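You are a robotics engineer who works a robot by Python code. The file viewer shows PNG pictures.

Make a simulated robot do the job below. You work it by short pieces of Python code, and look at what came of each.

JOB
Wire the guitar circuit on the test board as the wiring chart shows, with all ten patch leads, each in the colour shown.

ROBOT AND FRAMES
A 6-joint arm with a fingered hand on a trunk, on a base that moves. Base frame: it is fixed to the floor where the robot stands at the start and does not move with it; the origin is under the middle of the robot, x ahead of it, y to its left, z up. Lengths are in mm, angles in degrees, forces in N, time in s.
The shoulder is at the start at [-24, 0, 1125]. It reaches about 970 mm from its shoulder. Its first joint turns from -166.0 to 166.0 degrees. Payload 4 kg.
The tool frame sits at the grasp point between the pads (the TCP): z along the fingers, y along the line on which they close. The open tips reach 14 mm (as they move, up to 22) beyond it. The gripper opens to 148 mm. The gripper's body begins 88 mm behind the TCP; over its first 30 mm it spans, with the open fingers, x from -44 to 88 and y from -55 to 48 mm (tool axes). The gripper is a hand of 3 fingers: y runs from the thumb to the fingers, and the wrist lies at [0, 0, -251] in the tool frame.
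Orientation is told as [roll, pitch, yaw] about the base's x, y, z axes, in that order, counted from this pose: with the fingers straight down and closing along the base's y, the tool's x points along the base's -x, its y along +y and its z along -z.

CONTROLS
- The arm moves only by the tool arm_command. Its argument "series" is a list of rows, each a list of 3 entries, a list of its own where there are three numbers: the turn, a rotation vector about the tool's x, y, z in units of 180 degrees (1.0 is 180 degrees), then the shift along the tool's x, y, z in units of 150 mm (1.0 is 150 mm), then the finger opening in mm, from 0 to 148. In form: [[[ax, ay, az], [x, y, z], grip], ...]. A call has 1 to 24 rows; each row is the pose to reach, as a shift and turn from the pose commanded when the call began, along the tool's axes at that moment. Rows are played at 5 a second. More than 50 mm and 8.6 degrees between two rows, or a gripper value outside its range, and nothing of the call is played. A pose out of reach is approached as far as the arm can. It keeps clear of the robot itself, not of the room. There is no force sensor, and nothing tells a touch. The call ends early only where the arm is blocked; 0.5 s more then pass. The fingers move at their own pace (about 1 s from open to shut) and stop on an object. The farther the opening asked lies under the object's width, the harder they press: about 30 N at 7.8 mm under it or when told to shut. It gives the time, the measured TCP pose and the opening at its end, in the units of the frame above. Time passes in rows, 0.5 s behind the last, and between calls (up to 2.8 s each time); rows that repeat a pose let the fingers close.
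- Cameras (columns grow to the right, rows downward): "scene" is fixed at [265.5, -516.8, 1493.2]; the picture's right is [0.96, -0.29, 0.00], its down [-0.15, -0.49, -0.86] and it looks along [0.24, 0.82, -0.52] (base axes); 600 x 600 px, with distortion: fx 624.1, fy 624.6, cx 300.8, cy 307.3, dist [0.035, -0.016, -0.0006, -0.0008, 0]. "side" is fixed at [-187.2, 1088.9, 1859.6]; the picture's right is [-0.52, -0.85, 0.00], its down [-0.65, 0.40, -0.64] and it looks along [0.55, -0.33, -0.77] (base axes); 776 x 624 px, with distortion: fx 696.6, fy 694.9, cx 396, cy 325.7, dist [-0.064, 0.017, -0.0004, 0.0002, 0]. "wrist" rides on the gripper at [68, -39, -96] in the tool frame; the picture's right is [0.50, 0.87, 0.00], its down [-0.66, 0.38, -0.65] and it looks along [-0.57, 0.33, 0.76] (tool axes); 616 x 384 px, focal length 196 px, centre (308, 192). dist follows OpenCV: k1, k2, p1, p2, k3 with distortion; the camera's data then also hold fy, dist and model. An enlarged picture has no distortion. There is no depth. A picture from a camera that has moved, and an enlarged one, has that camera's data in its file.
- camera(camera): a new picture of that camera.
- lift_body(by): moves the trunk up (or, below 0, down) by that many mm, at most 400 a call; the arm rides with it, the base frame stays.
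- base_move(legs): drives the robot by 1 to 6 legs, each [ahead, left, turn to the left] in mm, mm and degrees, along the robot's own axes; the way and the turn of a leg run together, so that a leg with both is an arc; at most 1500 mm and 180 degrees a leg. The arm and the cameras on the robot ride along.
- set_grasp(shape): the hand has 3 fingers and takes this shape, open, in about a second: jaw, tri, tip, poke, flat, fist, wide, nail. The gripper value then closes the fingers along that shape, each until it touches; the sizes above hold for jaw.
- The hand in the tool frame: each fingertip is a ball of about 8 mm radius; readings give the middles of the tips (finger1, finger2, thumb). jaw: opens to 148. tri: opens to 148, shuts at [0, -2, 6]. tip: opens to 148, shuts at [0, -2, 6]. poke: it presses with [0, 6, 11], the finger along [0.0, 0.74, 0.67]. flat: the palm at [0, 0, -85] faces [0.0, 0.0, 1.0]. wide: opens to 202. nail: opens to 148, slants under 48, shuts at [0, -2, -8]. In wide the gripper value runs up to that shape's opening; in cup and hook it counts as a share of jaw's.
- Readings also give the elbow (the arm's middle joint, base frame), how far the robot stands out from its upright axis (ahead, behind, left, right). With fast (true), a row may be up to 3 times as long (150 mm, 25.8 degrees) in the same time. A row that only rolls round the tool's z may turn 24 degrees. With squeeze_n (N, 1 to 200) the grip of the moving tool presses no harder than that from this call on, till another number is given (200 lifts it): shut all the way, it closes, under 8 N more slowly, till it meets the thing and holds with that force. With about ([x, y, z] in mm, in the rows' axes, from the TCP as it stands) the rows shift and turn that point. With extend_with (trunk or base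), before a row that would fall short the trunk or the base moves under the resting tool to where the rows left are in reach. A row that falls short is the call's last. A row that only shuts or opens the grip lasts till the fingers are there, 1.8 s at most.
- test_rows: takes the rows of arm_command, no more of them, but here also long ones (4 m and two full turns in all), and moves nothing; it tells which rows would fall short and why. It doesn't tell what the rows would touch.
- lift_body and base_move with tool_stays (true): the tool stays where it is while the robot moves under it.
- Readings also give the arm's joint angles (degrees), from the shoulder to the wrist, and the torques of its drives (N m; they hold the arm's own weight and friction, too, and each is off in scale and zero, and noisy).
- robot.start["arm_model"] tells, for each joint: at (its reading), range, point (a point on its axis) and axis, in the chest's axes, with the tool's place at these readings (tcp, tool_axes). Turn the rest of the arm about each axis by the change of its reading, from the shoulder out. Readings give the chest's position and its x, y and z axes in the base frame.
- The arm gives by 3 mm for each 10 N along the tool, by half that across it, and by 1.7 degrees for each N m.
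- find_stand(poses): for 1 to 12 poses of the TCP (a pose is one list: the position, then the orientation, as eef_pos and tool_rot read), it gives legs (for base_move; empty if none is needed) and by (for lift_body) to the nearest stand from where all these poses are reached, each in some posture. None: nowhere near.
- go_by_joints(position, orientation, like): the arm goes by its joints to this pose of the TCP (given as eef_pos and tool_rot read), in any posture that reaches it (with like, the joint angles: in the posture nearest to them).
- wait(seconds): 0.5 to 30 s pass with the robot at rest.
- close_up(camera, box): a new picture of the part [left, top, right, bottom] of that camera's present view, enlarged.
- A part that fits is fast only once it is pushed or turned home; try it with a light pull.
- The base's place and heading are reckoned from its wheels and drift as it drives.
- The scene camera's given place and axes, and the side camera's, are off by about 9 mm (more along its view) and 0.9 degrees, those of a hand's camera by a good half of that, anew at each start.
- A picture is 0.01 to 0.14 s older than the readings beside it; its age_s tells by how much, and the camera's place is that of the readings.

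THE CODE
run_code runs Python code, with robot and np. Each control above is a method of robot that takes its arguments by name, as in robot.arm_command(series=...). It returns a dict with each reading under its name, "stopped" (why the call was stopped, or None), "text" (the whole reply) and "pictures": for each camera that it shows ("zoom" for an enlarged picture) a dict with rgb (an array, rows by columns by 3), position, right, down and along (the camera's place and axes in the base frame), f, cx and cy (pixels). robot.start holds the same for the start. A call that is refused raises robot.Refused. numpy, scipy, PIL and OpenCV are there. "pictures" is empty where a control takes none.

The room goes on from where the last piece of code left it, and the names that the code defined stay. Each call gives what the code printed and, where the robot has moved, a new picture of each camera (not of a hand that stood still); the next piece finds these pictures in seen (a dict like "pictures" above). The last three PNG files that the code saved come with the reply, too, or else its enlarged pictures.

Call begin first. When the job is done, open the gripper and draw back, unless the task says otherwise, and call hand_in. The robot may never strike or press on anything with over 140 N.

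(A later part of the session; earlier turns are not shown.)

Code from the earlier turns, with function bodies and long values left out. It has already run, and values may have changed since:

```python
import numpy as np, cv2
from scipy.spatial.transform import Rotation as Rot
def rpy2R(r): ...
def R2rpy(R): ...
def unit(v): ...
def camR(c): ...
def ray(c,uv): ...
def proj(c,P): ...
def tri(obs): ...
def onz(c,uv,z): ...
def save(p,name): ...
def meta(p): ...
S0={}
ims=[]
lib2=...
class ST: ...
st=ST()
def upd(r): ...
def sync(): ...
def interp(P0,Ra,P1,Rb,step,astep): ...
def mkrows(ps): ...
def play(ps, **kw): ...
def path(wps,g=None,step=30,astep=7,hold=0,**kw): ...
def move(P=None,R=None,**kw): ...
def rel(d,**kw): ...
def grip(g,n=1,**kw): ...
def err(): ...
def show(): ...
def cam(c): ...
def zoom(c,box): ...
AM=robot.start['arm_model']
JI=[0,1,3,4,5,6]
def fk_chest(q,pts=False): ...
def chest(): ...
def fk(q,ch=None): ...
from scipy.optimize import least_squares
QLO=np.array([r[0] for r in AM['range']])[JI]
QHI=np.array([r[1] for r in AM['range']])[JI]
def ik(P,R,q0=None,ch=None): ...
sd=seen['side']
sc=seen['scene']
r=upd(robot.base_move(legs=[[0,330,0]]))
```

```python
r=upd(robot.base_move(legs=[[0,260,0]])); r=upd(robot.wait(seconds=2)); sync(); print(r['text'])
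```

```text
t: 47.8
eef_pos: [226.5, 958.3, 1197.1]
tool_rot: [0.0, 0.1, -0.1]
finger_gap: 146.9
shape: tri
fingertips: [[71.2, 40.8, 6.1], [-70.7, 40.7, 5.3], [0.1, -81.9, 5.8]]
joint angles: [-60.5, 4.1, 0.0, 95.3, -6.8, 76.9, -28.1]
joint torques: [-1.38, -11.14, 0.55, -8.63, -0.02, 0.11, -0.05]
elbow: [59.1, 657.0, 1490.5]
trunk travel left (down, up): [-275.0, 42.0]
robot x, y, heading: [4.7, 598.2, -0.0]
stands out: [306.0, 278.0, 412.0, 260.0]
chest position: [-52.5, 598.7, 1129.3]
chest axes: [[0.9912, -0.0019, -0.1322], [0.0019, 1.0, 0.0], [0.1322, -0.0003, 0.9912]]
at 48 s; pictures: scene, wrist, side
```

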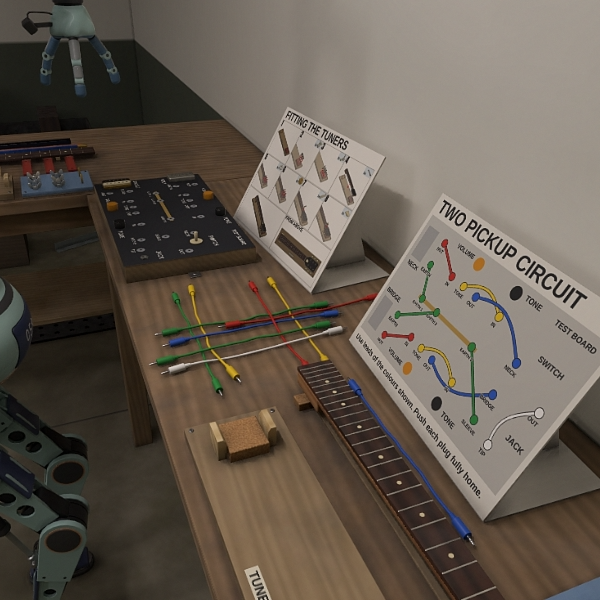

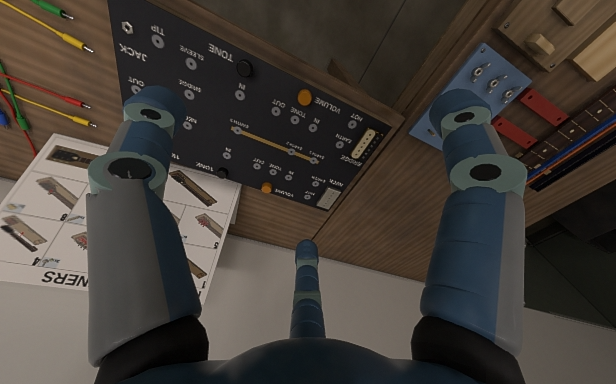

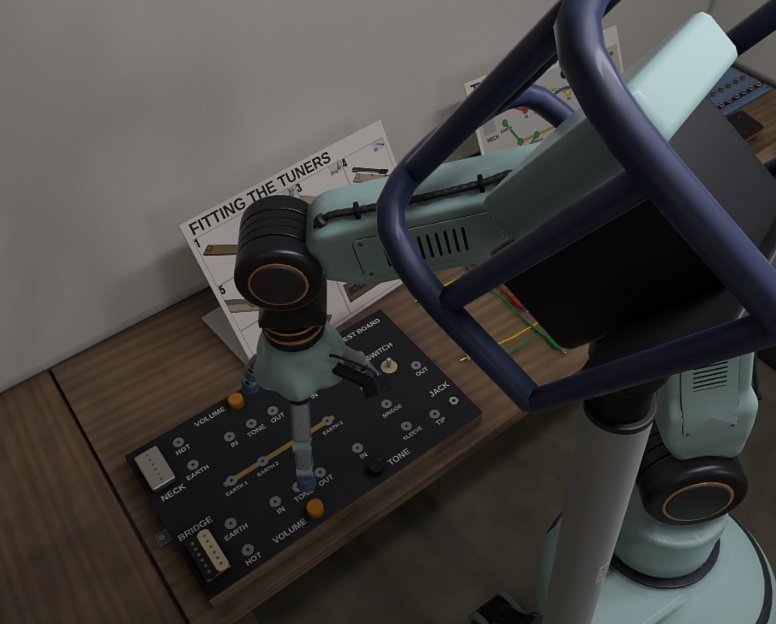

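```python
import pickle
cal=[]
def shot(tag=None):
    p=cam('wrist'); p['P']=st.P.copy(); p['R']=st.R.copy(); p['q']=st.q.copy(); return p
def wz(box):
    p=zoom('wrist',box); p['P']=st.P.copy(); p['R']=st.R.copy(); p['q']=st.q.copy(); return p
poses=[([290,880,1130],[0,0,0]),([300,800,1100],[0,0,40]),([330,900,1110],[0,15,-30]),([330,950,1130],[0,0,-80]),([330,880,1090],[-10,25,-10]),([280,760,1080],[-15,10,50])]
for P,e in poses:
    q,res=ik(np.array(P,float),rpy2R(e)); print(P,e,q,res)
move(poses[0][0],rpy2R(poses[0][1])); show()
p=wz([154,0,462,192]); print(meta(p),p['rgb'].shape); save(p,'a.png')
p=wz([256,30,359,94]); save(p,'b.png')
```

```text
[290, 880, 1130] [0, 0, 0] [-45.64   2.67   0.   106.54  -5.96  65.57 -42.26] 3.751146089970906e-12
[300, 800, 1100] [0, 0, 40] [-34.87  -2.26   0.   116.91  -5.05  59.2  -92.89] 9.59344384506247e-12
[330, 900, 1110] [0, 15, -30] [-35.73  13.23   0.    95.83   9.73  71.28 -28.03] 6.016572752519483e-14
[330, 950, 1130] [0, 0, -80] [-48.17  14.25   0.    90.93  -6.02  69.83  39.89] 2.2939611534217773e-13
[330, 880, 1090] [-10, 25, -10] [-35.3   24.85   0.    84.02   5.88  89.72 -47.63] 1.1977334497298655e-13
[280, 760, 1080] [-15, 10, 50] [-43.13  -1.28   0.   122.52 -23.9   63.55 -85.48] 2.889334207376148e-13
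t 49.3 P [290.4, 878.4, 1129.3] rpy [0.1, 0.2, -0.1] gap 146.9 err [ 0.4 -1.6 -0.7] [ 0.1  0.2 -0.1]
  tips [[71.2, 40.8, 6.1], [-70.7, 40.7, 5.3], [0.1, -81.9, 5.8]] q [-45.5, 2.5, 0.0, 107.1, -5.8, 65.2, -42.3]
{'position': array([ 223. ,  841.4, 1225. ]), 'right': array([-0.5 ,  0.87,  0.  ]), 'down': array([0.66, 0.38, 0.65]), 'along': array([ 0.56,  0.33, -0.76]), 'f': 392.8, 'cx': 308.0, 'cy': 384.0, 'age_s': 0.041, 'P': array([ 290.4,  878.4, 1129.3]), 'R': array([[-1.,  0., -0.],
       [ 0.,  1.,  0.],
       [ 0.,  0., -1.]]), 'q': array([-45.5,   2.5,   0. , 107.1,  -5.8,  65.2, -42.3])} (384, 616, 3)
at 49 s; pictures: scene, wrist, side, a.png, b.png
```

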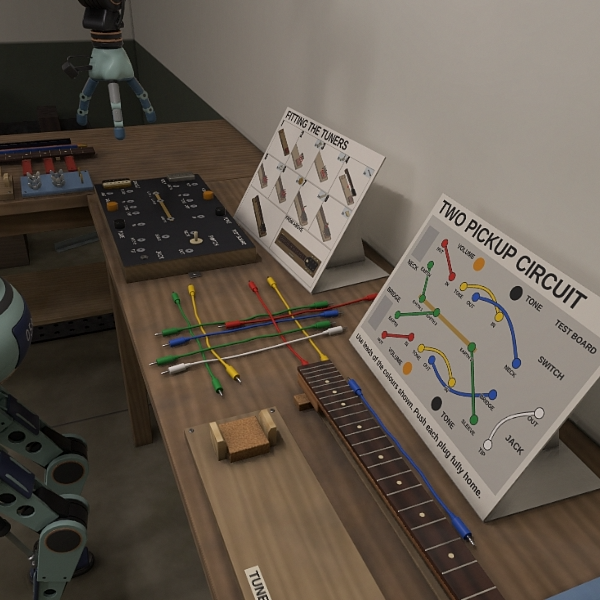

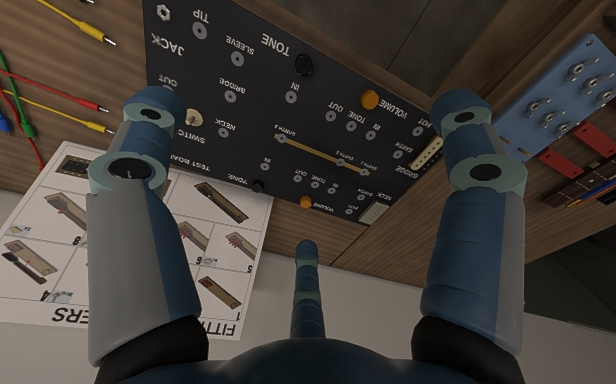

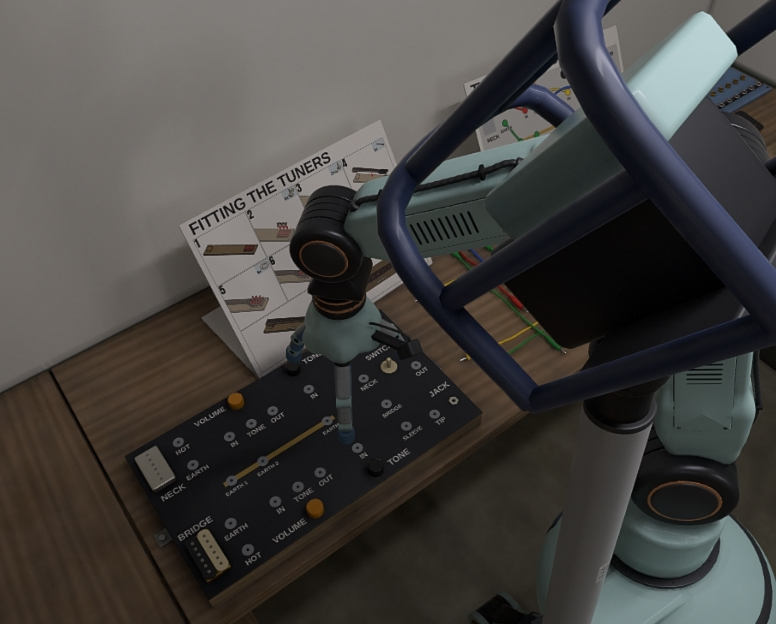

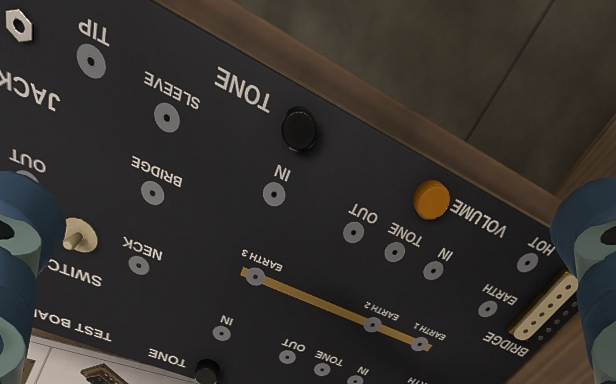

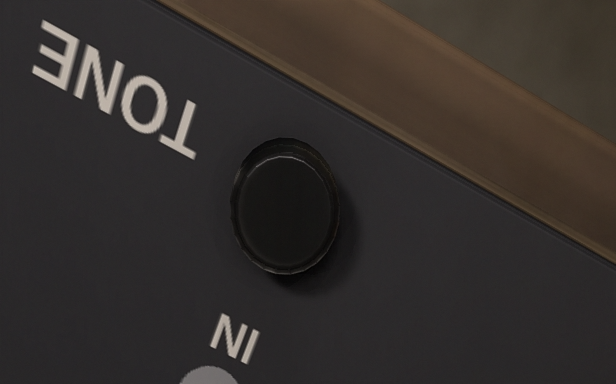

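```python
def tiles():
    return [wz(b) for b in ([154,0,462,192],[154,130,462,322],[0,0,308,192],[308,0,616,192])]
poses=[([290,880,1130],[0,0,0]),([300,800,1100],[0,0,40]),([330,900,1110],[0,15,-30]),([330,980,1130],[0,0,-80]),([330,880,1060],[-10,25,-10]),([280,760,1060],[-15,10,50]),([330,800,1030],[0,0,30]),([320,950,1020],[0,0,0]),([350,1000,1040],[10,10,-70]),([380,900,1060],[0,-10,100]),([350,850,1080],[0,-20,60])]
cal=[]
for P,e in poses:
    move(P,rpy2R(e),hold=2); show(); cal.append(tiles())
pickle.dump(cal,open('cal.pkl','wb'))
save(np.vstack([np.hstack([c[0]['rgb'] for c in cal[i:i+3]]) for i in (0,3,6)]),'a.png')
```

```text
t 50.0 P [290.6, 878.3, 1129.7] rpy [0.0, 0.1, -0.1] gap 146.9 err [ 0.6 -1.7 -0.3] [ 0.   0.1 -0.1]
  tips [[71.2, 40.8, 6.1], [-70.7, 40.7, 5.3], [0.1, -81.9, 5.8]] q [-45.5, 2.5, 0.0, 107.0, -6.0, 65.3, -42.2]
t 51.7 P [299.1, 799.8, 1098.2] rpy [0.3, -0.3, 39.9] gap 146.9 err [-0.9 -0.2 -1.8] [ 0.42 -0.04 -0.1 ]
  tips [[71.2, 40.8, 6.1], [-70.7, 40.7, 5.3], [0.1, -81.9, 5.8]] q [-34.6, -2.6, 0.0, 117.4, -4.7, 58.9, -93.2]
t 54.4 P [329.6, 898.7, 1108.8] rpy [-0.1, 15.1, -30.2] gap 146.9 err [-0.4 -1.3 -1.2] [-0.03  0.13 -0.17]
  tips [[71.2, 40.8, 6.1], [-70.7, 40.7, 5.3], [0.1, -81.9, 5.8]] q [-35.6, 13.1, 0.0, 96.2, 9.8, 71.1, -28.0]
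t 56.6 P [329.0, 978.8, 1129.1] rpy [0.1, 0.3, -80.2] gap 146.9 err [-1.  -1.2 -0.9] [ 0.31 -0.05 -0.2 ]
  tips [[71.2, 40.8, 6.1], [-70.7, 40.7, 5.3], [0.1, -81.9, 5.8]] q [-50.4, 17.4, 0.0, 86.6, -6.1, 71.1, 42.3]
t 59.3 P [328.9, 878.9, 1060.7] rpy [-10.2, 25.0, -10.1] gap 146.9 err [-1.1 -1.1  0.7] [-0.18  0.03 -0.02]
  tips [[71.2, 40.8, 6.1], [-70.7, 40.7, 5.3], [0.1, -81.9, 5.8]] q [-35.0, 26.3, 0.0, 86.8, 5.7, 85.6, -48.3]
t 61.9 P [279.6, 758.8, 1059.2] rpy [-14.9, 10.0, 50.0] gap 146.9 err [-0.4 -1.2 -0.8] [ 0.06  0.08 -0.02]
  tips [[71.2, 40.8, 6.1], [-70.7, 40.7, 5.3], [0.1, -81.9, 5.8]] q [-42.7, 0.2, 0.0, 124.7, -24.6, 60.0, -84.2]
t 63.2 P [329.8, 798.3, 1030.1] rpy [-0.1, -0.2, 29.9] gap 146.9 err [-0.2 -1.7  0.1] [ 0.01 -0.22 -0.1 ]
  tips [[71.2, 40.8, 6.1], [-70.7, 40.7, 5.3], [0.1, -81.9, 5.8]] q [-31.3, 6.4, 0.0, 118.7, -5.3, 48.4, -85.5]
t 64.8 P [319.0, 948.8, 1019.4] rpy [0.0, -0.1, -0.2] gap 146.9 err [-1.  -1.2 -0.6] [-0.  -0.1 -0.2]
  tips [[71.2, 40.8, 6.1], [-70.7, 40.7, 5.3], [0.1, -81.9, 5.8]] q [-47.8, 19.6, 0.0, 102.6, -7.2, 53.0, -38.0]
t 67.5 P [348.0, 999.8, 1039.6] rpy [9.9, 9.9, -69.9] gap 146.9 err [-2.  -0.2 -0.4] [-0.13  0.06  0.12]
  tips [[71.2, 40.8, 6.1], [-70.7, 40.7, 5.3], [0.1, -81.9, 5.8]] q [-47.1, 18.4, 0.0, 101.9, -1.5, 41.1, 28.0]
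t 73.4 P [379.8, 898.8, 1060.4] rpy [0.1, -9.9, 100.0] gap 146.9 err [-0.2 -1.2  0.4] [-0.12  0.08  0.02]
  tips [[71.2, 40.8, 6.1], [-70.7, 40.7, 5.3], [0.1, -81.9, 5.8]] q [-34.1, 15.0, 0.0, 101.0, 6.1, 54.1, -159.8]
t 75.2 P [349.6, 849.9, 1079.2] rpy [-0.1, -20.2, 59.8] gap 146.9 err [-0.4 -0.1 -0.8] [ 0.13 -0.18 -0.23]
  tips [[71.2, 40.8, 6.1], [-70.7, 40.7, 5.3], [0.1, -81.9, 5.8]] q [-30.4, -1.1, 0.0, 121.9, 10.6, 35.5, -128.1]
at 75 s; pictures: scene, wrist, side, a.png
```

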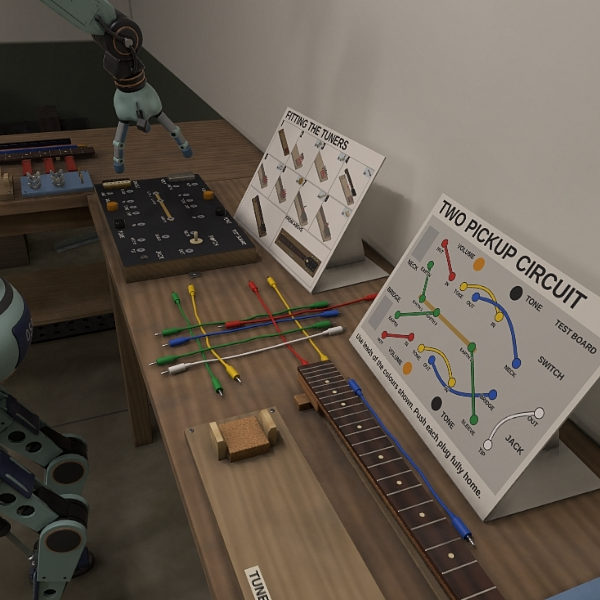

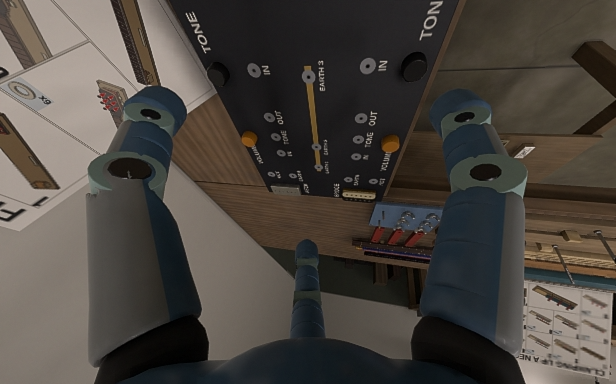

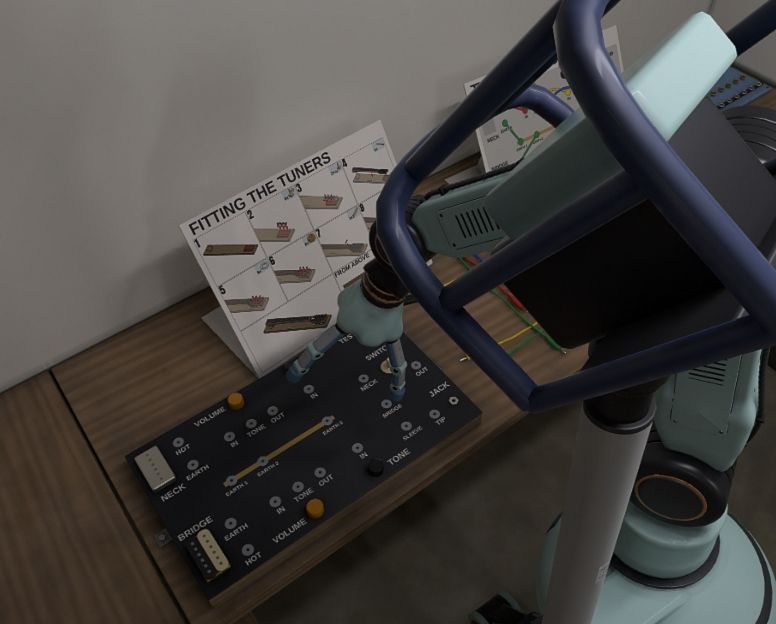

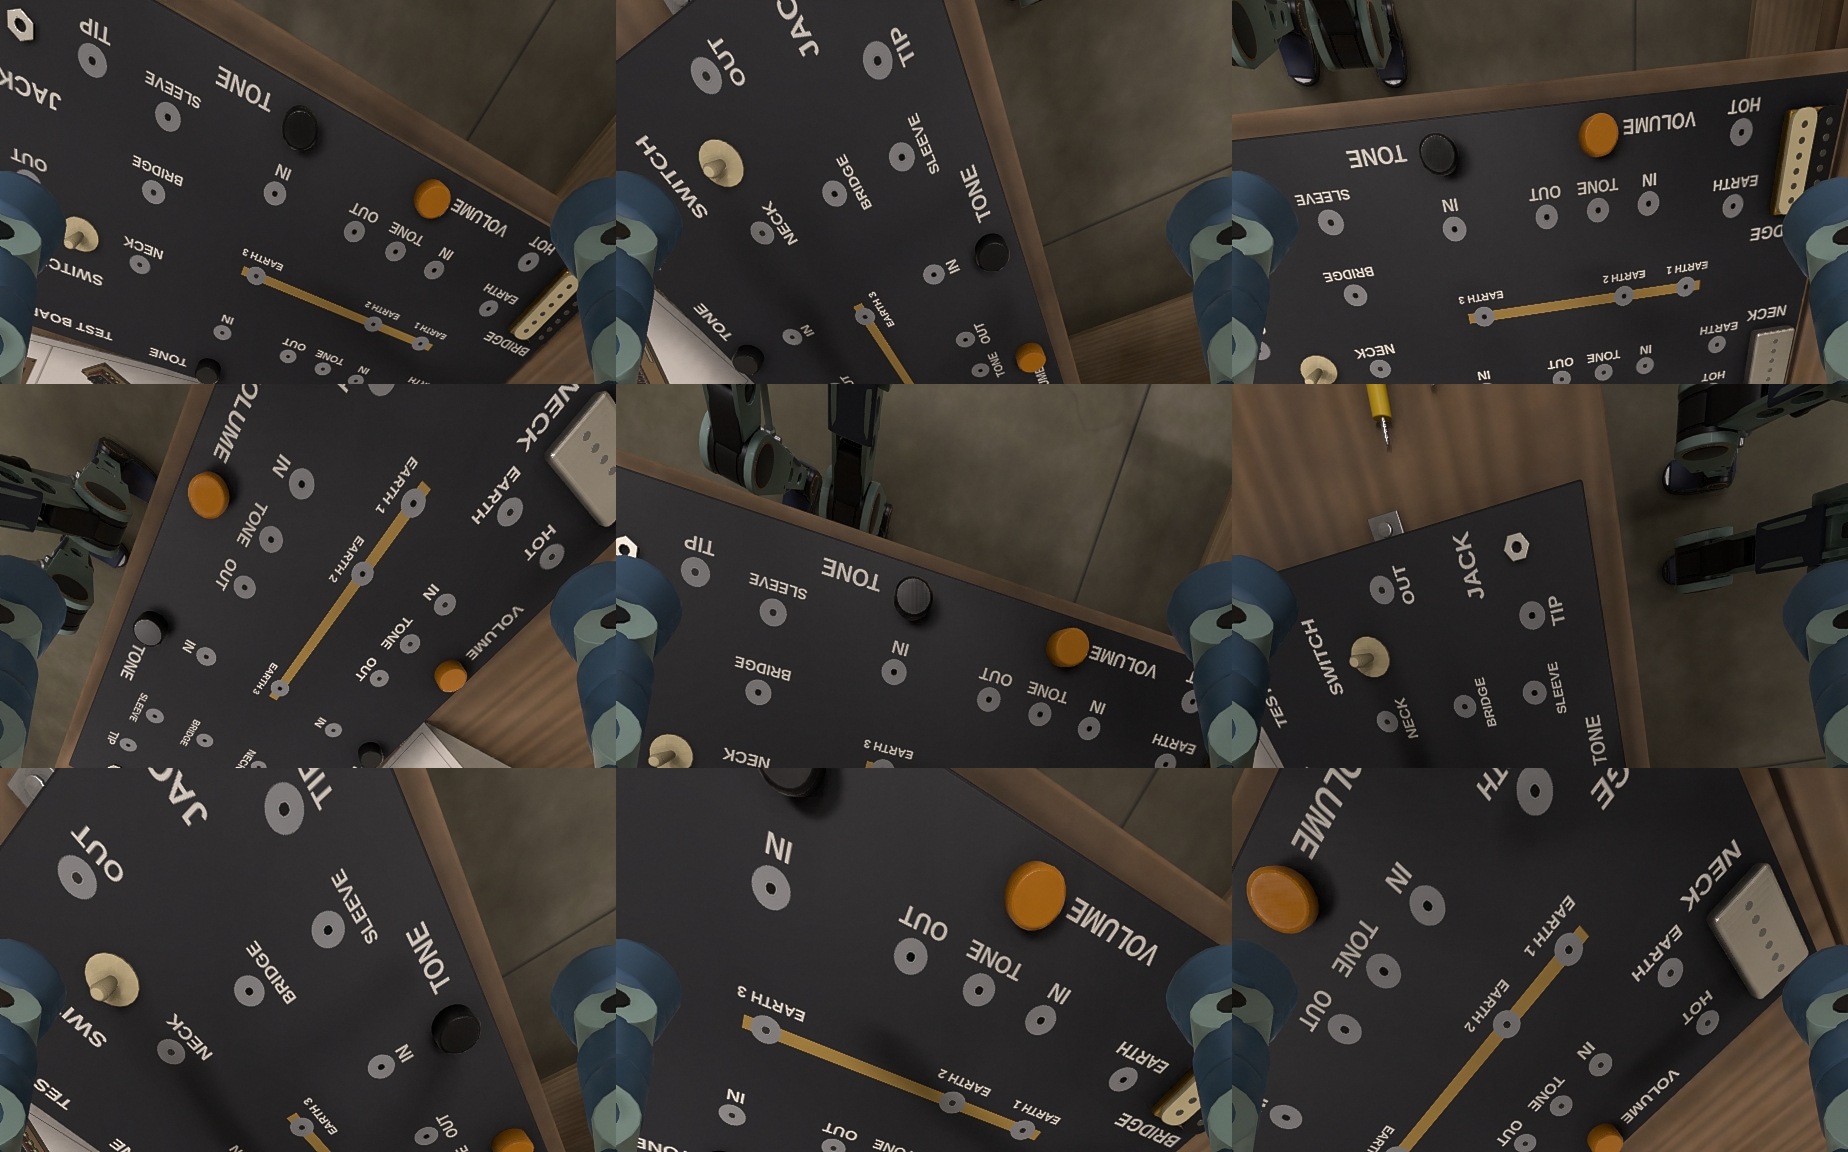

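```python
lib3=r'''
def rings(p,thr=(75,85,95)):
    im=p['rgb']; b=cv2.resize(im[:,:,2],None,fx=3,fy=3,interpolation=cv2.INTER_CUBIC); out=[]
    for t in thr:
        cs,h=cv2.findContours((b>t).astype(np.uint8),cv2.RETR_CCOMP,cv2.CHAIN_APPROX_NONE)
        for i,c in enumerate(cs):
            if h[0][i][3]!=-1 or h[0][i][2]==-1 or len(c)<60: continue
            ch=cs[h[0][i][2]]; A=cv2.contourArea(c); a=cv2.contourArea(ch)
            if not 0.015<a/A<0.14: continue
            e=cv2.fitEllipse(c)
            if abs(A/(np.pi*e[1][0]*e[1][1]/4)-1)>0.02: continue
            pts=c[:,0,:]-np.array(e[0]); an=np.radians(e[2]); u=pts@np.array([np.cos(an),np.sin(an)])/(e[1][0]/2); v=pts@np.array([-np.sin(an),np.cos(an)])/(e[1][1]/2)
            if np.std(np.hypot(u,v))>0.035: continue
            m=cv2.moments(ch); hc=np.array([m['m10'],m['m01']])/m['m00']
            if np.linalg.norm(hc-e[0])>0.12*min(e[1]): continue
            uv=(0.5*(np.array(e[0])+hc)+0.5)/3-0.5
            if all(np.linalg.norm(uv-o[0])>3 for o in out): out.append((uv,max(e[1])/3))
    return out
'''
exec(lib3)
names=list(S0); SS=np.array([S0[k] for k in names])
for i,c in enumerate(cal):
    ds=[]
    for p in c:
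        for uv,d in rings(p):
            X=onz(p,uv,920); j=np.argmin(np.linalg.norm(SS[:,:2]-X[:2],axis=1)); ds.append(X[:2]-SS[j,:2])
    ds=np.array(ds); print(i,len(ds),np.median(ds,0),ds.std(0))
# nominal mount
M=[(c[0]['R'].T@(c[0]['position']-c[0]['P']), c[0]['R'].T@camR(c[0]).T) for c in cal]
print(np.array([m[0] for m in M])); print(np.mean([m[1] for m in M],0).round(4).tolist())
```

```text
0 31 [ 4.86 -1.62] [4.27 4.75]
1 26 [ 9.16 -6.68] [4.29 6.07]
2 29 [2.42 2.57] [3.7  5.57]
3 36 [ 1.11 16.77] [ 3.56 12.22]
4 27 [8.83 0.1 ] [3.46 6.59]
5 18 [ 7.95 -7.6 ] [4.25 7.62]
6 26 [ 7.82 -7.72] [ 5.05 10.39]
7 22 [1.83 1.37] [5.73 8.07]
8 24 [ 3.75 15.4 ] [5.32 5.58]
9 28 [24.26 -6.36] [8.35 6.23]
10 20 [ 17.18 -12.64] [5.35 5.35]
[[ 67.7  -37.02 -95.58]
 [ 67.33 -39.62 -97.96]
 [ 68.98 -37.31 -96.08]
 [ 69.23 -38.19 -95.11]
 [ 67.06 -38.6  -96.15]
 [ 66.34 -39.07 -95.92]
 [ 67.43 -38.37 -96.37]
 [ 67.3  -37.74 -96.12]
 [ 66.98 -36.93 -95.77]
 [ 66.56 -40.39 -96.15]
 [ 66.53 -39.71 -95.91]]
[[0.4999, -0.6554, -0.5662], [0.8661, 0.3783, 0.3267], [0.0001, -0.6537, 0.7567]]
at 75 s; pictures: none, as the robot has not moved
```

```python
for i in range(3):
    r=robot.close_up(camera='wrist',box=[154,0,462,192]); print({k:v for k,v in r.items() if k in('t','eef_pos','tool_rot')}, r['pictures']['zoom']['position'], list(r.keys()))
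    r=robot.camera(camera='wrist'); print({k:v for k,v in r.items() if k in('t','eef_pos','tool_rot')}, r['pictures']['wrist']['position'])
    r=robot.wait(seconds=1); print(r['t'],r['eef_pos'],r['tool_rot'],r['chest position'])
print([ [p['position'] for p in c] for c in cal[:3]])
```

```text
{} [ 335.7  747.4 1146.3] ['stopped', 'text', '2.00 times; it has an f, cx and cy of its own', 'pictures']
{} [ 335.7  747.4 1146.3]
76.2 [349.4, 850.0, 1079.2] [0.0, -20.2, 59.8] [-51.4, 600.4, 1128.9]
{} [ 337.4  747.5 1146. ] ['stopped', 'text', '2.00 times; it has an f, cx and cy of its own', 'pictures']
{} [ 337.4  747.5 1146. ]
77.2 [349.4, 850.0, 1079.2] [0.0, -20.2, 59.8] [-51.4, 600.4, 1128.9]
{} [ 337.4  747.5 1146. ] ['stopped', 'text', '2.00 times; it has an f, cx and cy of its own', 'pictures']
{} [ 337.4  747.5 1146. ]
78.2 [349.4, 850.0, 1079.2] [0.0, -20.2, 59.8] [-51.4, 600.4, 1128.9]
[[array([ 223. ,  841.4, 1225.4]), array([ 223. ,  841.4, 1225.4]), array([ 223. ,  841.4, 1225.4]), array([ 223. ,  841.4, 1225.4])], [array([ 272.8,  725.5, 1195.6]), array([ 272.8,  725.5, 1195.6]), array([ 272.8,  725.5, 1195.6]), array([ 272.8,  725.5, 1195.6])], [array([ 275. ,  887.5, 1219.6]), array([ 275. ,  887.5, 1219.6]), array([ 275. ,  887.5, 1219.6]), array([ 275. ,  887.5, 1219.6])]]
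at 78 s; pictures: scene, wrist, side, 127_zoom.png, 130_zoom.png, 133_zoom.png
```

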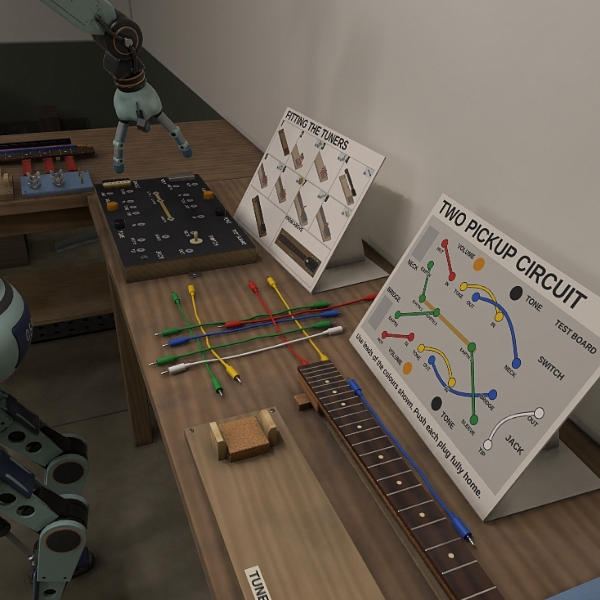

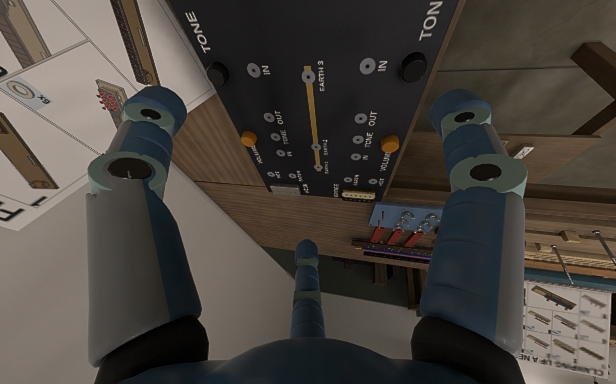

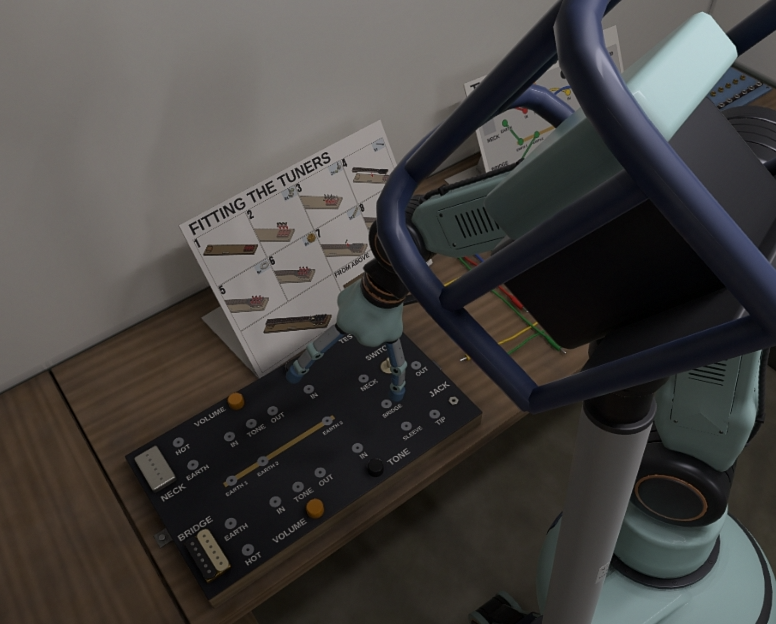

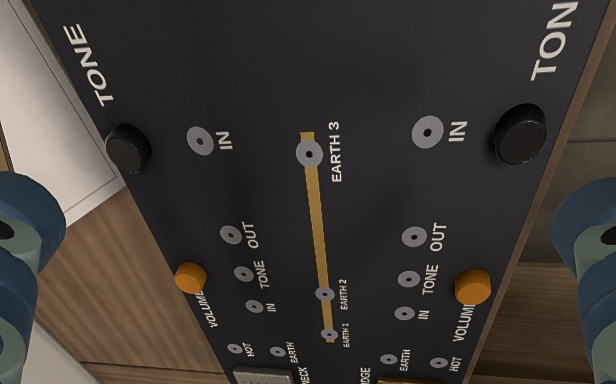

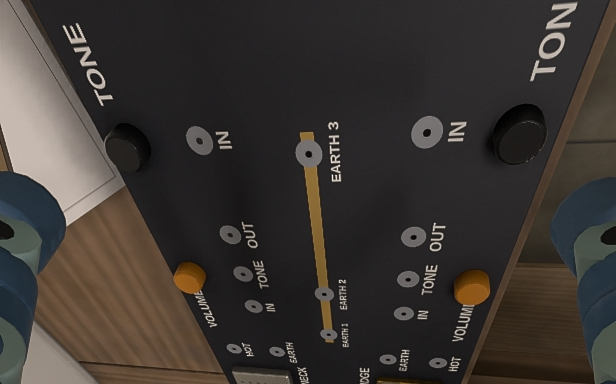

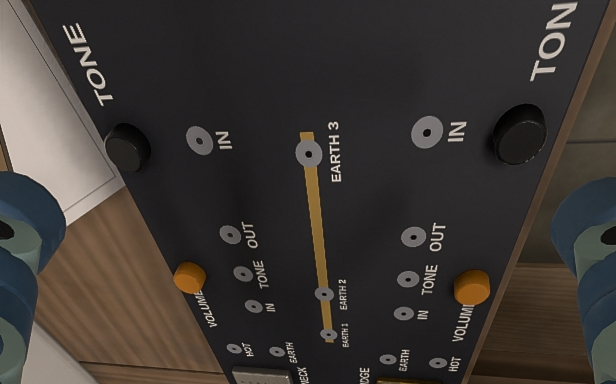

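```python
Cm0=np.array([67.6,-39,-96.]); u,s,vt=np.linalg.svd(np.mean([m[1] for m in M],0)); Rm0=u@vt
det=[]
for i,c in enumerate(cal):
    for p in c:
        for uv,d in rings(p): det.append((i,(uv[0]-p['cx'])/p['f'],(uv[1]-p['cy'])/p['f'],d/p['f']))
det=np.array(det); I=det[:,0].astype(int); N=len(cal)
PP=np.array([c[0]['P'] for c in cal]); RR=np.array([c[0]['R'] for c in cal])
def cams(x):
    Cm=Cm0+x[:3]; Rm=Rm0@Rot.from_rotvec(np.radians(x[3:6])).as_matrix(); d=x[49:].reshape(N,6)
    Rt=Rot.from_rotvec(np.radians(d[:,3:])).as_matrix()@RR
    return PP+d[:,:3]+Rt@Cm, Rt@Rm
def res(x,J,ok):
    C,Rc=cams(x); S=np.c_[x[9:49].reshape(20,2),np.full(20,x[6])]
    q=np.einsum('nij,ni->nj',Rc[I],S[J]-C[I]); e=(q[:,:2]/q[:,2:]+x[7:9]/392.8*0-det[:,1:3])*392.8
    d=x[49:].reshape(N,6)
    return np.r_[(e[ok]/0.25).ravel(),(d[:,:3]/0.5).ravel(),(d[:,3:]/0.12).ravel(),x[7:9]]
x=np.r_[np.zeros(6),932,0,0,(SS[:,:2]+[3,5]).ravel(),np.zeros(6*N)]
for it in range(4):
    C,Rc=cams(x); d=np.einsum('nij,nj->ni',Rc[I],np.c_[det[:,1:3],np.ones(len(I))]); X=C[I]+d*((x[6]-C[I,2])/d[:,2])[:,None]
    D=np.linalg.norm(X[:,None,:2]-x[9:49].reshape(20,2)[None],axis=2); J=D.argmin(1); ok=D.min(1)<[14,6,3,2][it]
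    s=least_squares(res,x,args=(J,ok),loss='soft_l1',max_nfev=60); x=s.x
    print(ok.sum(),len(ok),x[:7],np.std(s.fun[:2*ok.sum()])*0.25)
print(x[49:].reshape(N,6))
cov=np.linalg.inv(s.jac.T@s.jac); print('sd',np.sqrt(np.diag(cov))[:11])
SK={k:np.r_[x[9:49].reshape(20,2)[i],x[6]] for i,k in enumerate(names)}
for k in SK: print(k,SK[k],SK[k]-S0[k])
print('ring dia',np.median((det[:,3]*np.einsum('nij,ni->nj',Rc[I],X-C[I])[:,2])[ok]))
print('cmd vs fit',np.array([PP[i]+x[49:].reshape(N,6)[i,:3]-poses[i][0] for i in range(N)]))
```

```text
113 287 [ -6.4   14.64 -17.2    3.34  -1.22  -1.39 917.12] 1.7338037381526339
173 287 [ -3.87  -0.93  -3.18   0.37   1.04  -1.19 900.64] 2.6712264812711255
207 287 [ -2.79   0.34  -2.29   0.06   0.79  -0.33 901.16] 0.03691464209896187
227 287 [ -2.78   0.46  -2.21   0.05   0.77  -0.29 901.25] 0.03519213583158129
[[-0.56  0.57 -0.46  0.05 -0.06 -0.02]
 [ 0.17 -0.48  1.27 -0.02  0.03  0.04]
 [-0.23  0.49  0.4   0.02 -0.02  0.02]
 [-0.32 -0.46  0.91 -0.16 -0.01 -0.02]
 [-0.17 -0.12 -0.58 -0.   -0.    0.05]
 [ 0.03  0.41 -0.19  0.12 -0.03  0.08]
 [ 0.15  0.38 -0.27  0.09  0.13  0.04]
 [-0.19  0.25  0.42 -0.02  0.04 -0.02]
 [ 0.52 -0.36 -0.17  0.11  0.05 -0.06]
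 [-0.   -0.    0.    0.   -0.    0.  ]
 [ 9.88 -1.63 -0.28 -6.18 -0.08 -0.32]]
sd [0.82 0.66 1.33 0.06 0.11 0.17 1.31 1.   1.   0.93 1.03]
nHOT [ 468.41 1101.77  901.25] [ 13.87  10.6  -17.85]
nEARTH [ 418.55 1096.69  901.25] [ 13.7   10.68 -19.  ]
nIN [ 435.62 1027.87  901.25] [ 13.5    9.28 -18.07]
nTONE [439.65 988.01 901.25] [ 13.2    8.31 -18.18]
nOUT [439.65 987.93 901.25] [  8.88  47.88 -17.97]
ntIN [450.83 878.46 901.25] [ 12.91   6.2  -16.92]
sNECK [421.61 789.98 901.25] [ 11.86   5.64 -17.34]
sOUT [398.6  700.21 901.25] [ 11.27   4.4  -17.63]
sBRIDGE [357.92 783.49 901.25] [ 11.75   5.68 -18.48]
TIP [300.27 727.36 901.25] [ 10.51   5.19 -18.88]
SLEEVE [305.16 778.09 901.25] [ 11.17   5.71 -19.69]
E3 [380.13 881.27 901.25] [ 11.86   7.3  -18.35]
E2 [ 367.91 1000.82  901.25] [ 12.99   8.84 -19.47]
E1 [ 362.34 1055.63  901.25] [ 13.33   9.8  -21.05]
btIN [311.44 864.26 901.25] [ 11.79   6.69 -19.87]
bOUT [304.32 933.94 901.25] [ 12.05   8.18 -20.46]
bTONE [300.24 973.74 901.25] [ 12.14   8.54 -20.46]
bIN [ 296.16 1013.63  901.25] [ 12.2    9.54 -20.65]
bEARTH [ 299.01 1084.44  901.25] [ 12.8   11.09 -21.23]
bHOT [ 249.13 1079.42  901.25] [ 12.05  11.52 -22.27]
ring dia 17.941897831235682
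cmd vs fit [[ 0.04 -1.13 -0.76]
 [-0.73 -0.68 -0.53]
 [-0.63 -0.81 -0.8 ]
 [-1.32 -1.66  0.01]
 [-1.27 -1.22  0.12]
 [-0.37 -0.79 -0.99]
 [-0.05 -1.32 -0.17]
 [-1.19 -0.95 -0.18]
 [-1.48 -0.56 -0.57]
 [-0.2  -1.2   0.4 ]
 [ 9.48 -1.73 -1.08]]
at 78 s; pictures: none, as the robot has not moved
```

```python
x[49:]=0; x[9+2*4:9+2*4+2]=[443.7,948.2]
for it in range(3):
    C,Rc=cams(x); d=np.einsum('nij,nj->ni',Rc[I],np.c_[det[:,1:3],np.ones(len(I))]); X=C[I]+d*((x[6]-C[I,2])/d[:,2])[:,None]
    D=np.linalg.norm(X[:,None,:2]-x[9:49].reshape(20,2)[None],axis=2); J=D.argmin(1); ok=D.min(1)<[6,3,2][it]
    s=least_squares(res,x,args=(J,ok),loss='soft_l1',max_nfev=60); x=s.x
    print(ok.sum(),len(ok),x[:7],np.std(s.fun[:2*ok.sum()])*0.25)
print(x[49:].reshape(N,6))
cov=np.linalg.inv(s.jac.T@s.jac); print('sd',np.sqrt(np.diag(cov))[:11])
SK={k:np.r_[x[9:49].reshape(20,2)[i],x[6]] for i,k in enumerate(names)}
for k in SK: print(k,SK[k])
print('cmd vs fit',np.array([PP[i]+x[49:].reshape(N,6)[i,:3]-poses[i][0] for i in range(N)]))
Cm=Cm0+x[:3]; Rm=Rm0@Rot.from_rotvec(np.radians(x[3:6])).as_matrix(); ZB=x[6]
print(Cm,Rm)
```

```text
287 287 [ -3.5    1.    -1.29  -0.     0.68  -0.13 901.11] 0.03813576410047609
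287 287 [ -3.5    1.    -1.29  -0.     0.68  -0.13 901.11] 0.038135790474929716
287 287 [ -3.5    1.    -1.29  -0.     0.68  -0.13 901.11] 0.038135790474929716
[[-0.67  0.42 -0.79  0.01 -0.05 -0.02]
 [ 0.22 -0.75  1.01 -0.07  0.02  0.03]
 [-0.25  0.51  0.32  0.03  0.01  0.02]
 [-0.04 -0.08  0.58 -0.14  0.01 -0.03]
 [-0.1  -0.14 -0.4   0.02  0.03  0.03]
 [ 0.07  0.49 -0.18  0.06 -0.01  0.06]
 [-0.03  0.11 -0.29  0.04  0.13  0.03]
 [-0.09 -0.15  0.46 -0.08  0.07 -0.03]
 [ 0.81 -0.28 -0.14  0.1   0.06 -0.07]
 [-0.22  0.39 -0.12  0.06  0.05  0.  ]
 [ 0.57 -0.84 -0.02  0.03 -0.03 -0.02]]
sd [0.53 0.48 1.06 0.05 0.09 0.12 1.17 1.   1.   0.64 0.8 ]
nHOT [ 469.24 1100.7   901.11]
nEARTH [ 419.53 1095.8   901.11]
nIN [ 436.31 1027.15  901.11]
nTONE [440.22 987.37 901.11]
nOUT [444.11 947.68 901.11]
ntIN [450.97 878.17 901.11]
sNECK [421.54 790.05 901.11]
sOUT [398.29 700.66 901.11]
sBRIDGE [358.04 783.8  901.11]
TIP [300.38 728.05 901.11]
SLEEVE [305.42 778.58 901.11]
E3 [380.49 881.2  901.11]
E2 [ 368.73 1000.41  901.11]
E1 [ 363.37 1055.07  901.11]
btIN [311.97 864.46 901.11]
bOUT [305.11 933.96 901.11]
bTONE [301.19 973.65 901.11]
bIN [ 297.25 1013.42  901.11]
bEARTH [ 300.33 1084.02  901.11]
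bHOT [ 250.59 1079.18  901.11]
cmd vs fit [[-0.07 -1.28 -1.09]
 [-0.68 -0.95 -0.79]
 [-0.65 -0.79 -0.88]
 [-1.04 -1.28 -0.32]
 [-1.2  -1.24  0.3 ]
 [-0.33 -0.71 -0.98]
 [-0.23 -1.59 -0.19]
 [-1.09 -1.35 -0.14]
 [-1.19 -0.48 -0.54]
 [-0.42 -0.81  0.28]
 [ 0.17 -0.94 -0.82]]
[ 64.1  -38.   -97.29] [[ 0.51 -0.65 -0.56]
 [ 0.86  0.38  0.34]
 [-0.01 -0.65  0.76]]
at 78 s; pictures: none, as the robot has not moved
```

```python
lib4=r'''
OFF=np.array([-0.6,-1.05,-0.45])
def tool_est():
    Pe=st.P; Re=st.R
    if np.linalg.norm(st.Pc+OFF-st.P)<1.8: Pe=0.5*(st.P+st.Pc+OFF)
    return Pe.copy(),Re.copy()
def setw(p):
    P,R=tool_est(); p['P']=P;p['R']=R;p['tips']=np.array(st.r['fingertips'])
    p['position']=P+R@Cm; M=R@Rm; p['right'],p['down'],p['along']=M.T.copy(); return p
def shot(): return setw(cam('wrist'))
def wz(box): return setw(zoom('wrist',box))
def wmeta(P=None,R=None):
    if P is None: P,R=tool_est()
    M=R@Rm; return dict(position=P+R@Cm,right=M[:,0],down=M[:,1],along=M[:,2],f=196.4,cx=308.,cy=192.)
SIZE={'wrist':(616,384),'scene':(600,600),'side':(776,624)}
def boxat(c,uv,k):
    W,H=SIZE[c]; w,h=int(round(W/k)),int(round(H/k))
    l=int(np.clip(round(uv[0]-w/2),0,W-w)); t=int(np.clip(round(uv[1]-h/2),0,H-h)); return [l,t,l+w,t+h]
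def wat(X,k=4): return wz(boxat('wrist',proj(wmeta(),X),k))
def wtool(Xt,k=4):
    P,R=tool_est(); return wat(P+R@np.array(Xt,float),k)
def fz(c,box):
    p=zoom(c,box)
    for k in ('position','right','down','along'): p[k]=FC[c][k]
    return p
def fat(c,X,k=6): return fz(c,boxat(c,proj(FC[c],X),k))
def ortho(p,x0,x1,y0,y1,z,s=3):
    # picture: up = +x, left = +y
    xs=x1-(np.arange(int((x1-x0)*s))+.5)/s; ys=y1-(np.arange(int((y1-y0)*s))+.5)/s
    X,Y=np.meshgrid(xs,ys,indexing='ij'); Pw=np.stack([X,Y,np.full_like(X,z)],-1)
    q=(Pw-p['position'])@camR(p).T; zz=np.maximum(q[...,2],1e-3)
    u=(q[...,0]/zz*p['f']+p['cx']).astype(np.float32); v=(q[...,1]/zz*p['f']+p['cy']).astype(np.float32)
    H,W=p['rgb'].shape[:2]; m=(u>=0)&(u<=W-1)&(v>=0)&(v<=H-1)&(q[...,2]>0)
    return cv2.remap(p['rgb'],u,v,cv2.INTER_CUBIC),m
def mosaic(ps,x0,x1,y0,y1,z,s=3,grid=50,gain=1.3):
    out=None
    for p in ps:
        im,m=ortho(p,x0,x1,y0,y1,z,s)
        if out is None: out=np.zeros_like(im)
        out[m]=im[m]
    out=np.clip(out*gain,0,255).astype(np.uint8)
    if grid:
        for gx in range(int(np.ceil(x0/grid))*grid,int(x1)+1,grid):
            r=int((x1-gx)*s); cv2.putText(out,str(gx),(2,r+4),0,0.42,(255,255,255),1)
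            for gy in range(int(np.ceil(y0/grid))*grid,int(y1)+1,grid):
                c=int((y1-gy)*s); cv2.drawMarker(out,(c,r),(255,255,255),cv2.MARKER_CROSS,5,1)
        for gy in range(int(np.ceil(y0/grid))*grid,int(y1)+1,grid): cv2.putText(out,str(gy),(int((y1-gy)*s)-12,12),0,0.42,(255,255,255),1)
    return out
def grid(ims,n=2,h=None):
    ims=[i['rgb'] if isinstance(i,dict) else i for i in ims]
    h=h or ims[0].shape[0]
    ims=[cv2.resize(i,(int(i.shape[1]*h/i.shape[0]),h),interpolation=cv2.INTER_AREA if i.shape[0]>h else cv2.INTER_CUBIC) if i.shape[0]!=h else i for i in ims]
    rows=[np.hstack(ims[i:i+n]) for i in range(0,len(ims),n)]; W=max(r.shape[1] for r in rows)
    return np.vstack([np.pad(r,((0,0),(0,W-r.shape[1]),(0,0))) for r in rows])
def bright(im,g=0.75):
    im=im['rgb'] if isinstance(im,dict) else im
    return (255*(im/255.)**g).astype(np.uint8)
'''
open('lib3.py','w').write(lib3); open('lib4.py','w').write(lib4); exec(lib4)
ZT=861
move([400,520,1120],rpy2R([0,0,-30]),hold=1)
move([460,420,1090],rpy2R([0,12,-30]),hold=3); show()
T1=[shot()]+[wz([l,t,l+205,t+128]) for t in (0,110) for l in (110,205,300)]
save(mosaic(T1,230,780,170,680,ZT+3,s=2.4),'a.png')
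fs=[zoom('side',b) for b in ([130,420,330,580],[200,360,400,520],[300,340,500,500])]
fsc=[zoom('scene',b) for b in ([100,170,200,270],[140,170,240,270])]
print([len(rings(p)) for p in fs+fsc])
```

```text
t 83.3 P [460.5, 419.6, 1090.1] rpy [0.2, 11.9, -30.0] gap 146.9 err [ 0.5 -0.4  0.1] [ 0.12 -0.18 -0.04]
  tips [[71.2, 40.8, 6.1], [-70.7, 40.7, 5.3], [0.1, -81.9, 5.8]] q [22.5, 24.6, 0.0, 79.6, 4.5, 80.7, -84.0]
[11, 13, 9, 18, 11]
at 83 s; pictures: scene, wrist, side, a.png
```

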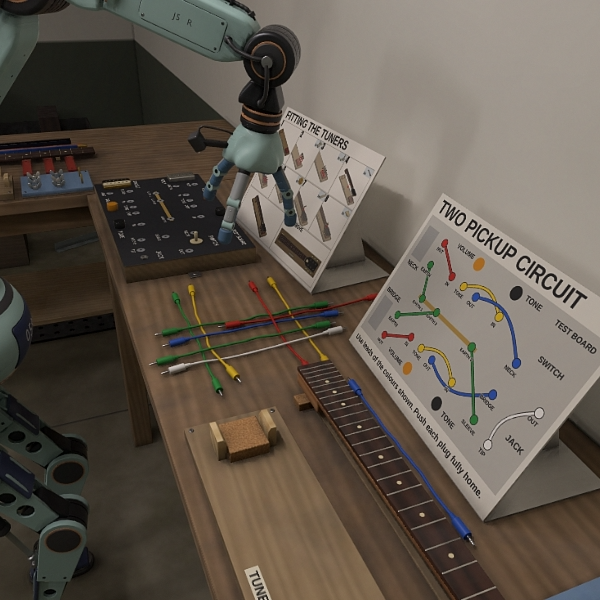

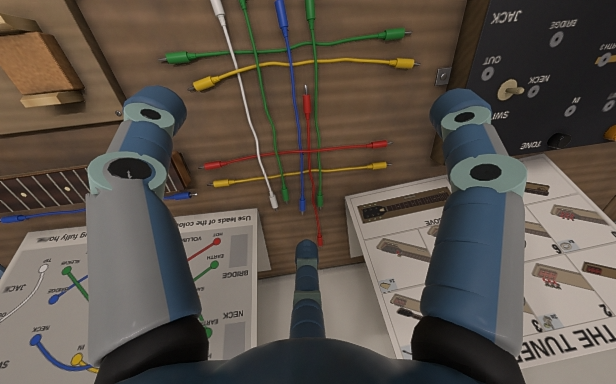

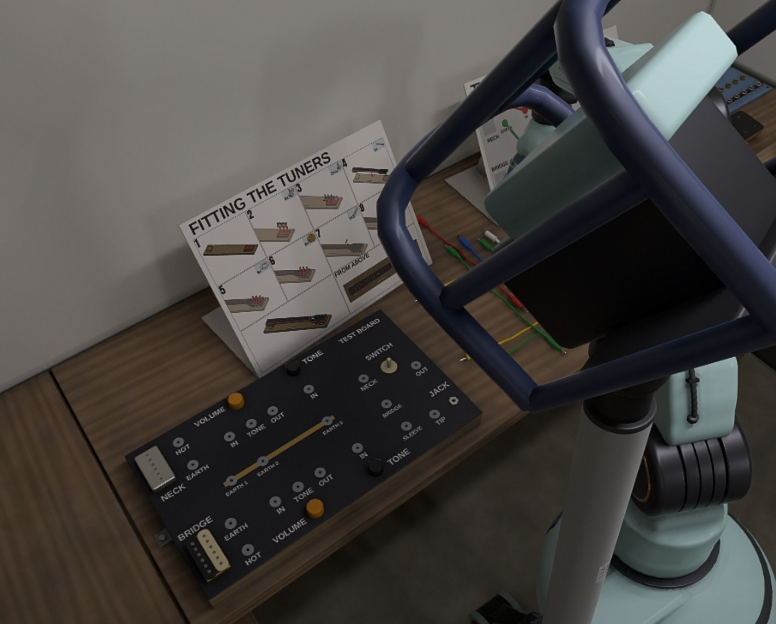

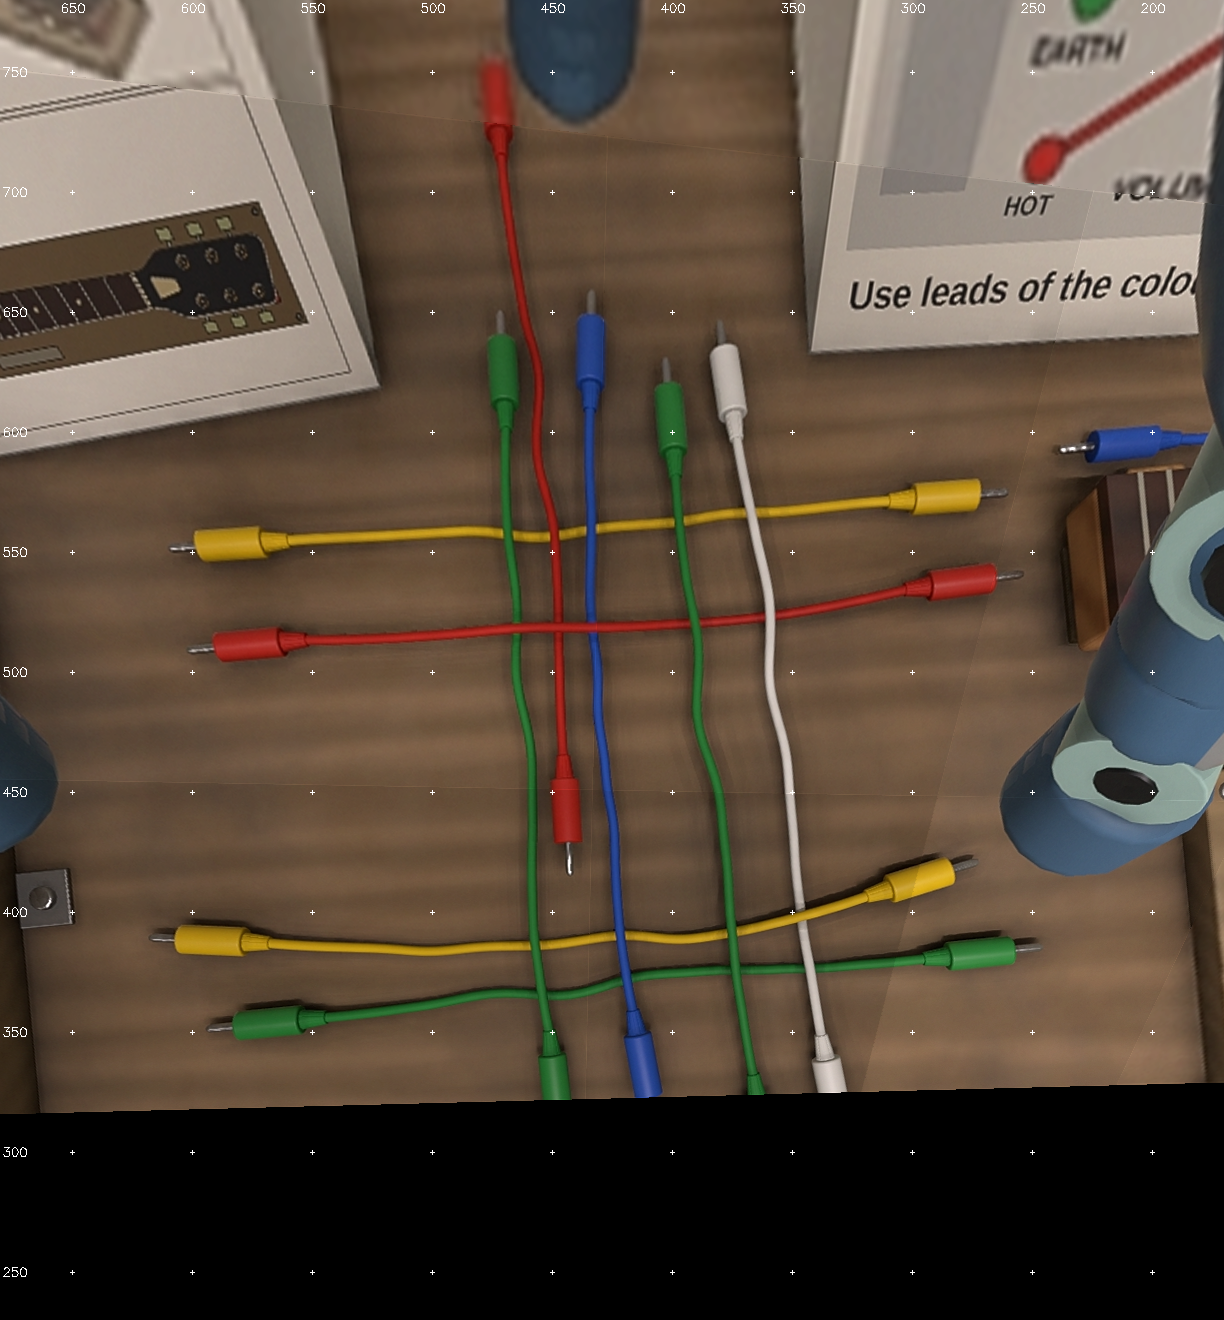

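```python
move([390,400,1010],rpy2R([0,15,-30]),hold=3); show()
T2=[shot()]+[wz([l,t,l+205,t+128]) for t in (0,110) for l in (110,205,300)]
save(mosaic(T2,250,600,230,630,ZT+6,s=3),'a.png')
za=wat([320,335,867],6); zb=wat([445,445,867],6); zc_=wat([395,360,863],5); zd=wat([520,400,863],4)
save(grid([bright(z) for z in (za,zb,zc_,zd)]),'b.png')
```

```text
t 84.7 P [388.1, 398.4, 1010.1] rpy [0.0, 14.9, -29.9] gap 146.9 err [-1.9 -1.6  0.1] [-0.05 -0.09  0.1 ]
  tips [[71.2, 40.8, 6.1], [-70.7, 40.7, 5.3], [0.1, -81.9, 5.8]] q [27.4, 23.7, 0.0, 96.4, 4.4, 68.3, -90.1]
at 85 s; pictures: scene, wrist, side, a.png, b.png
```

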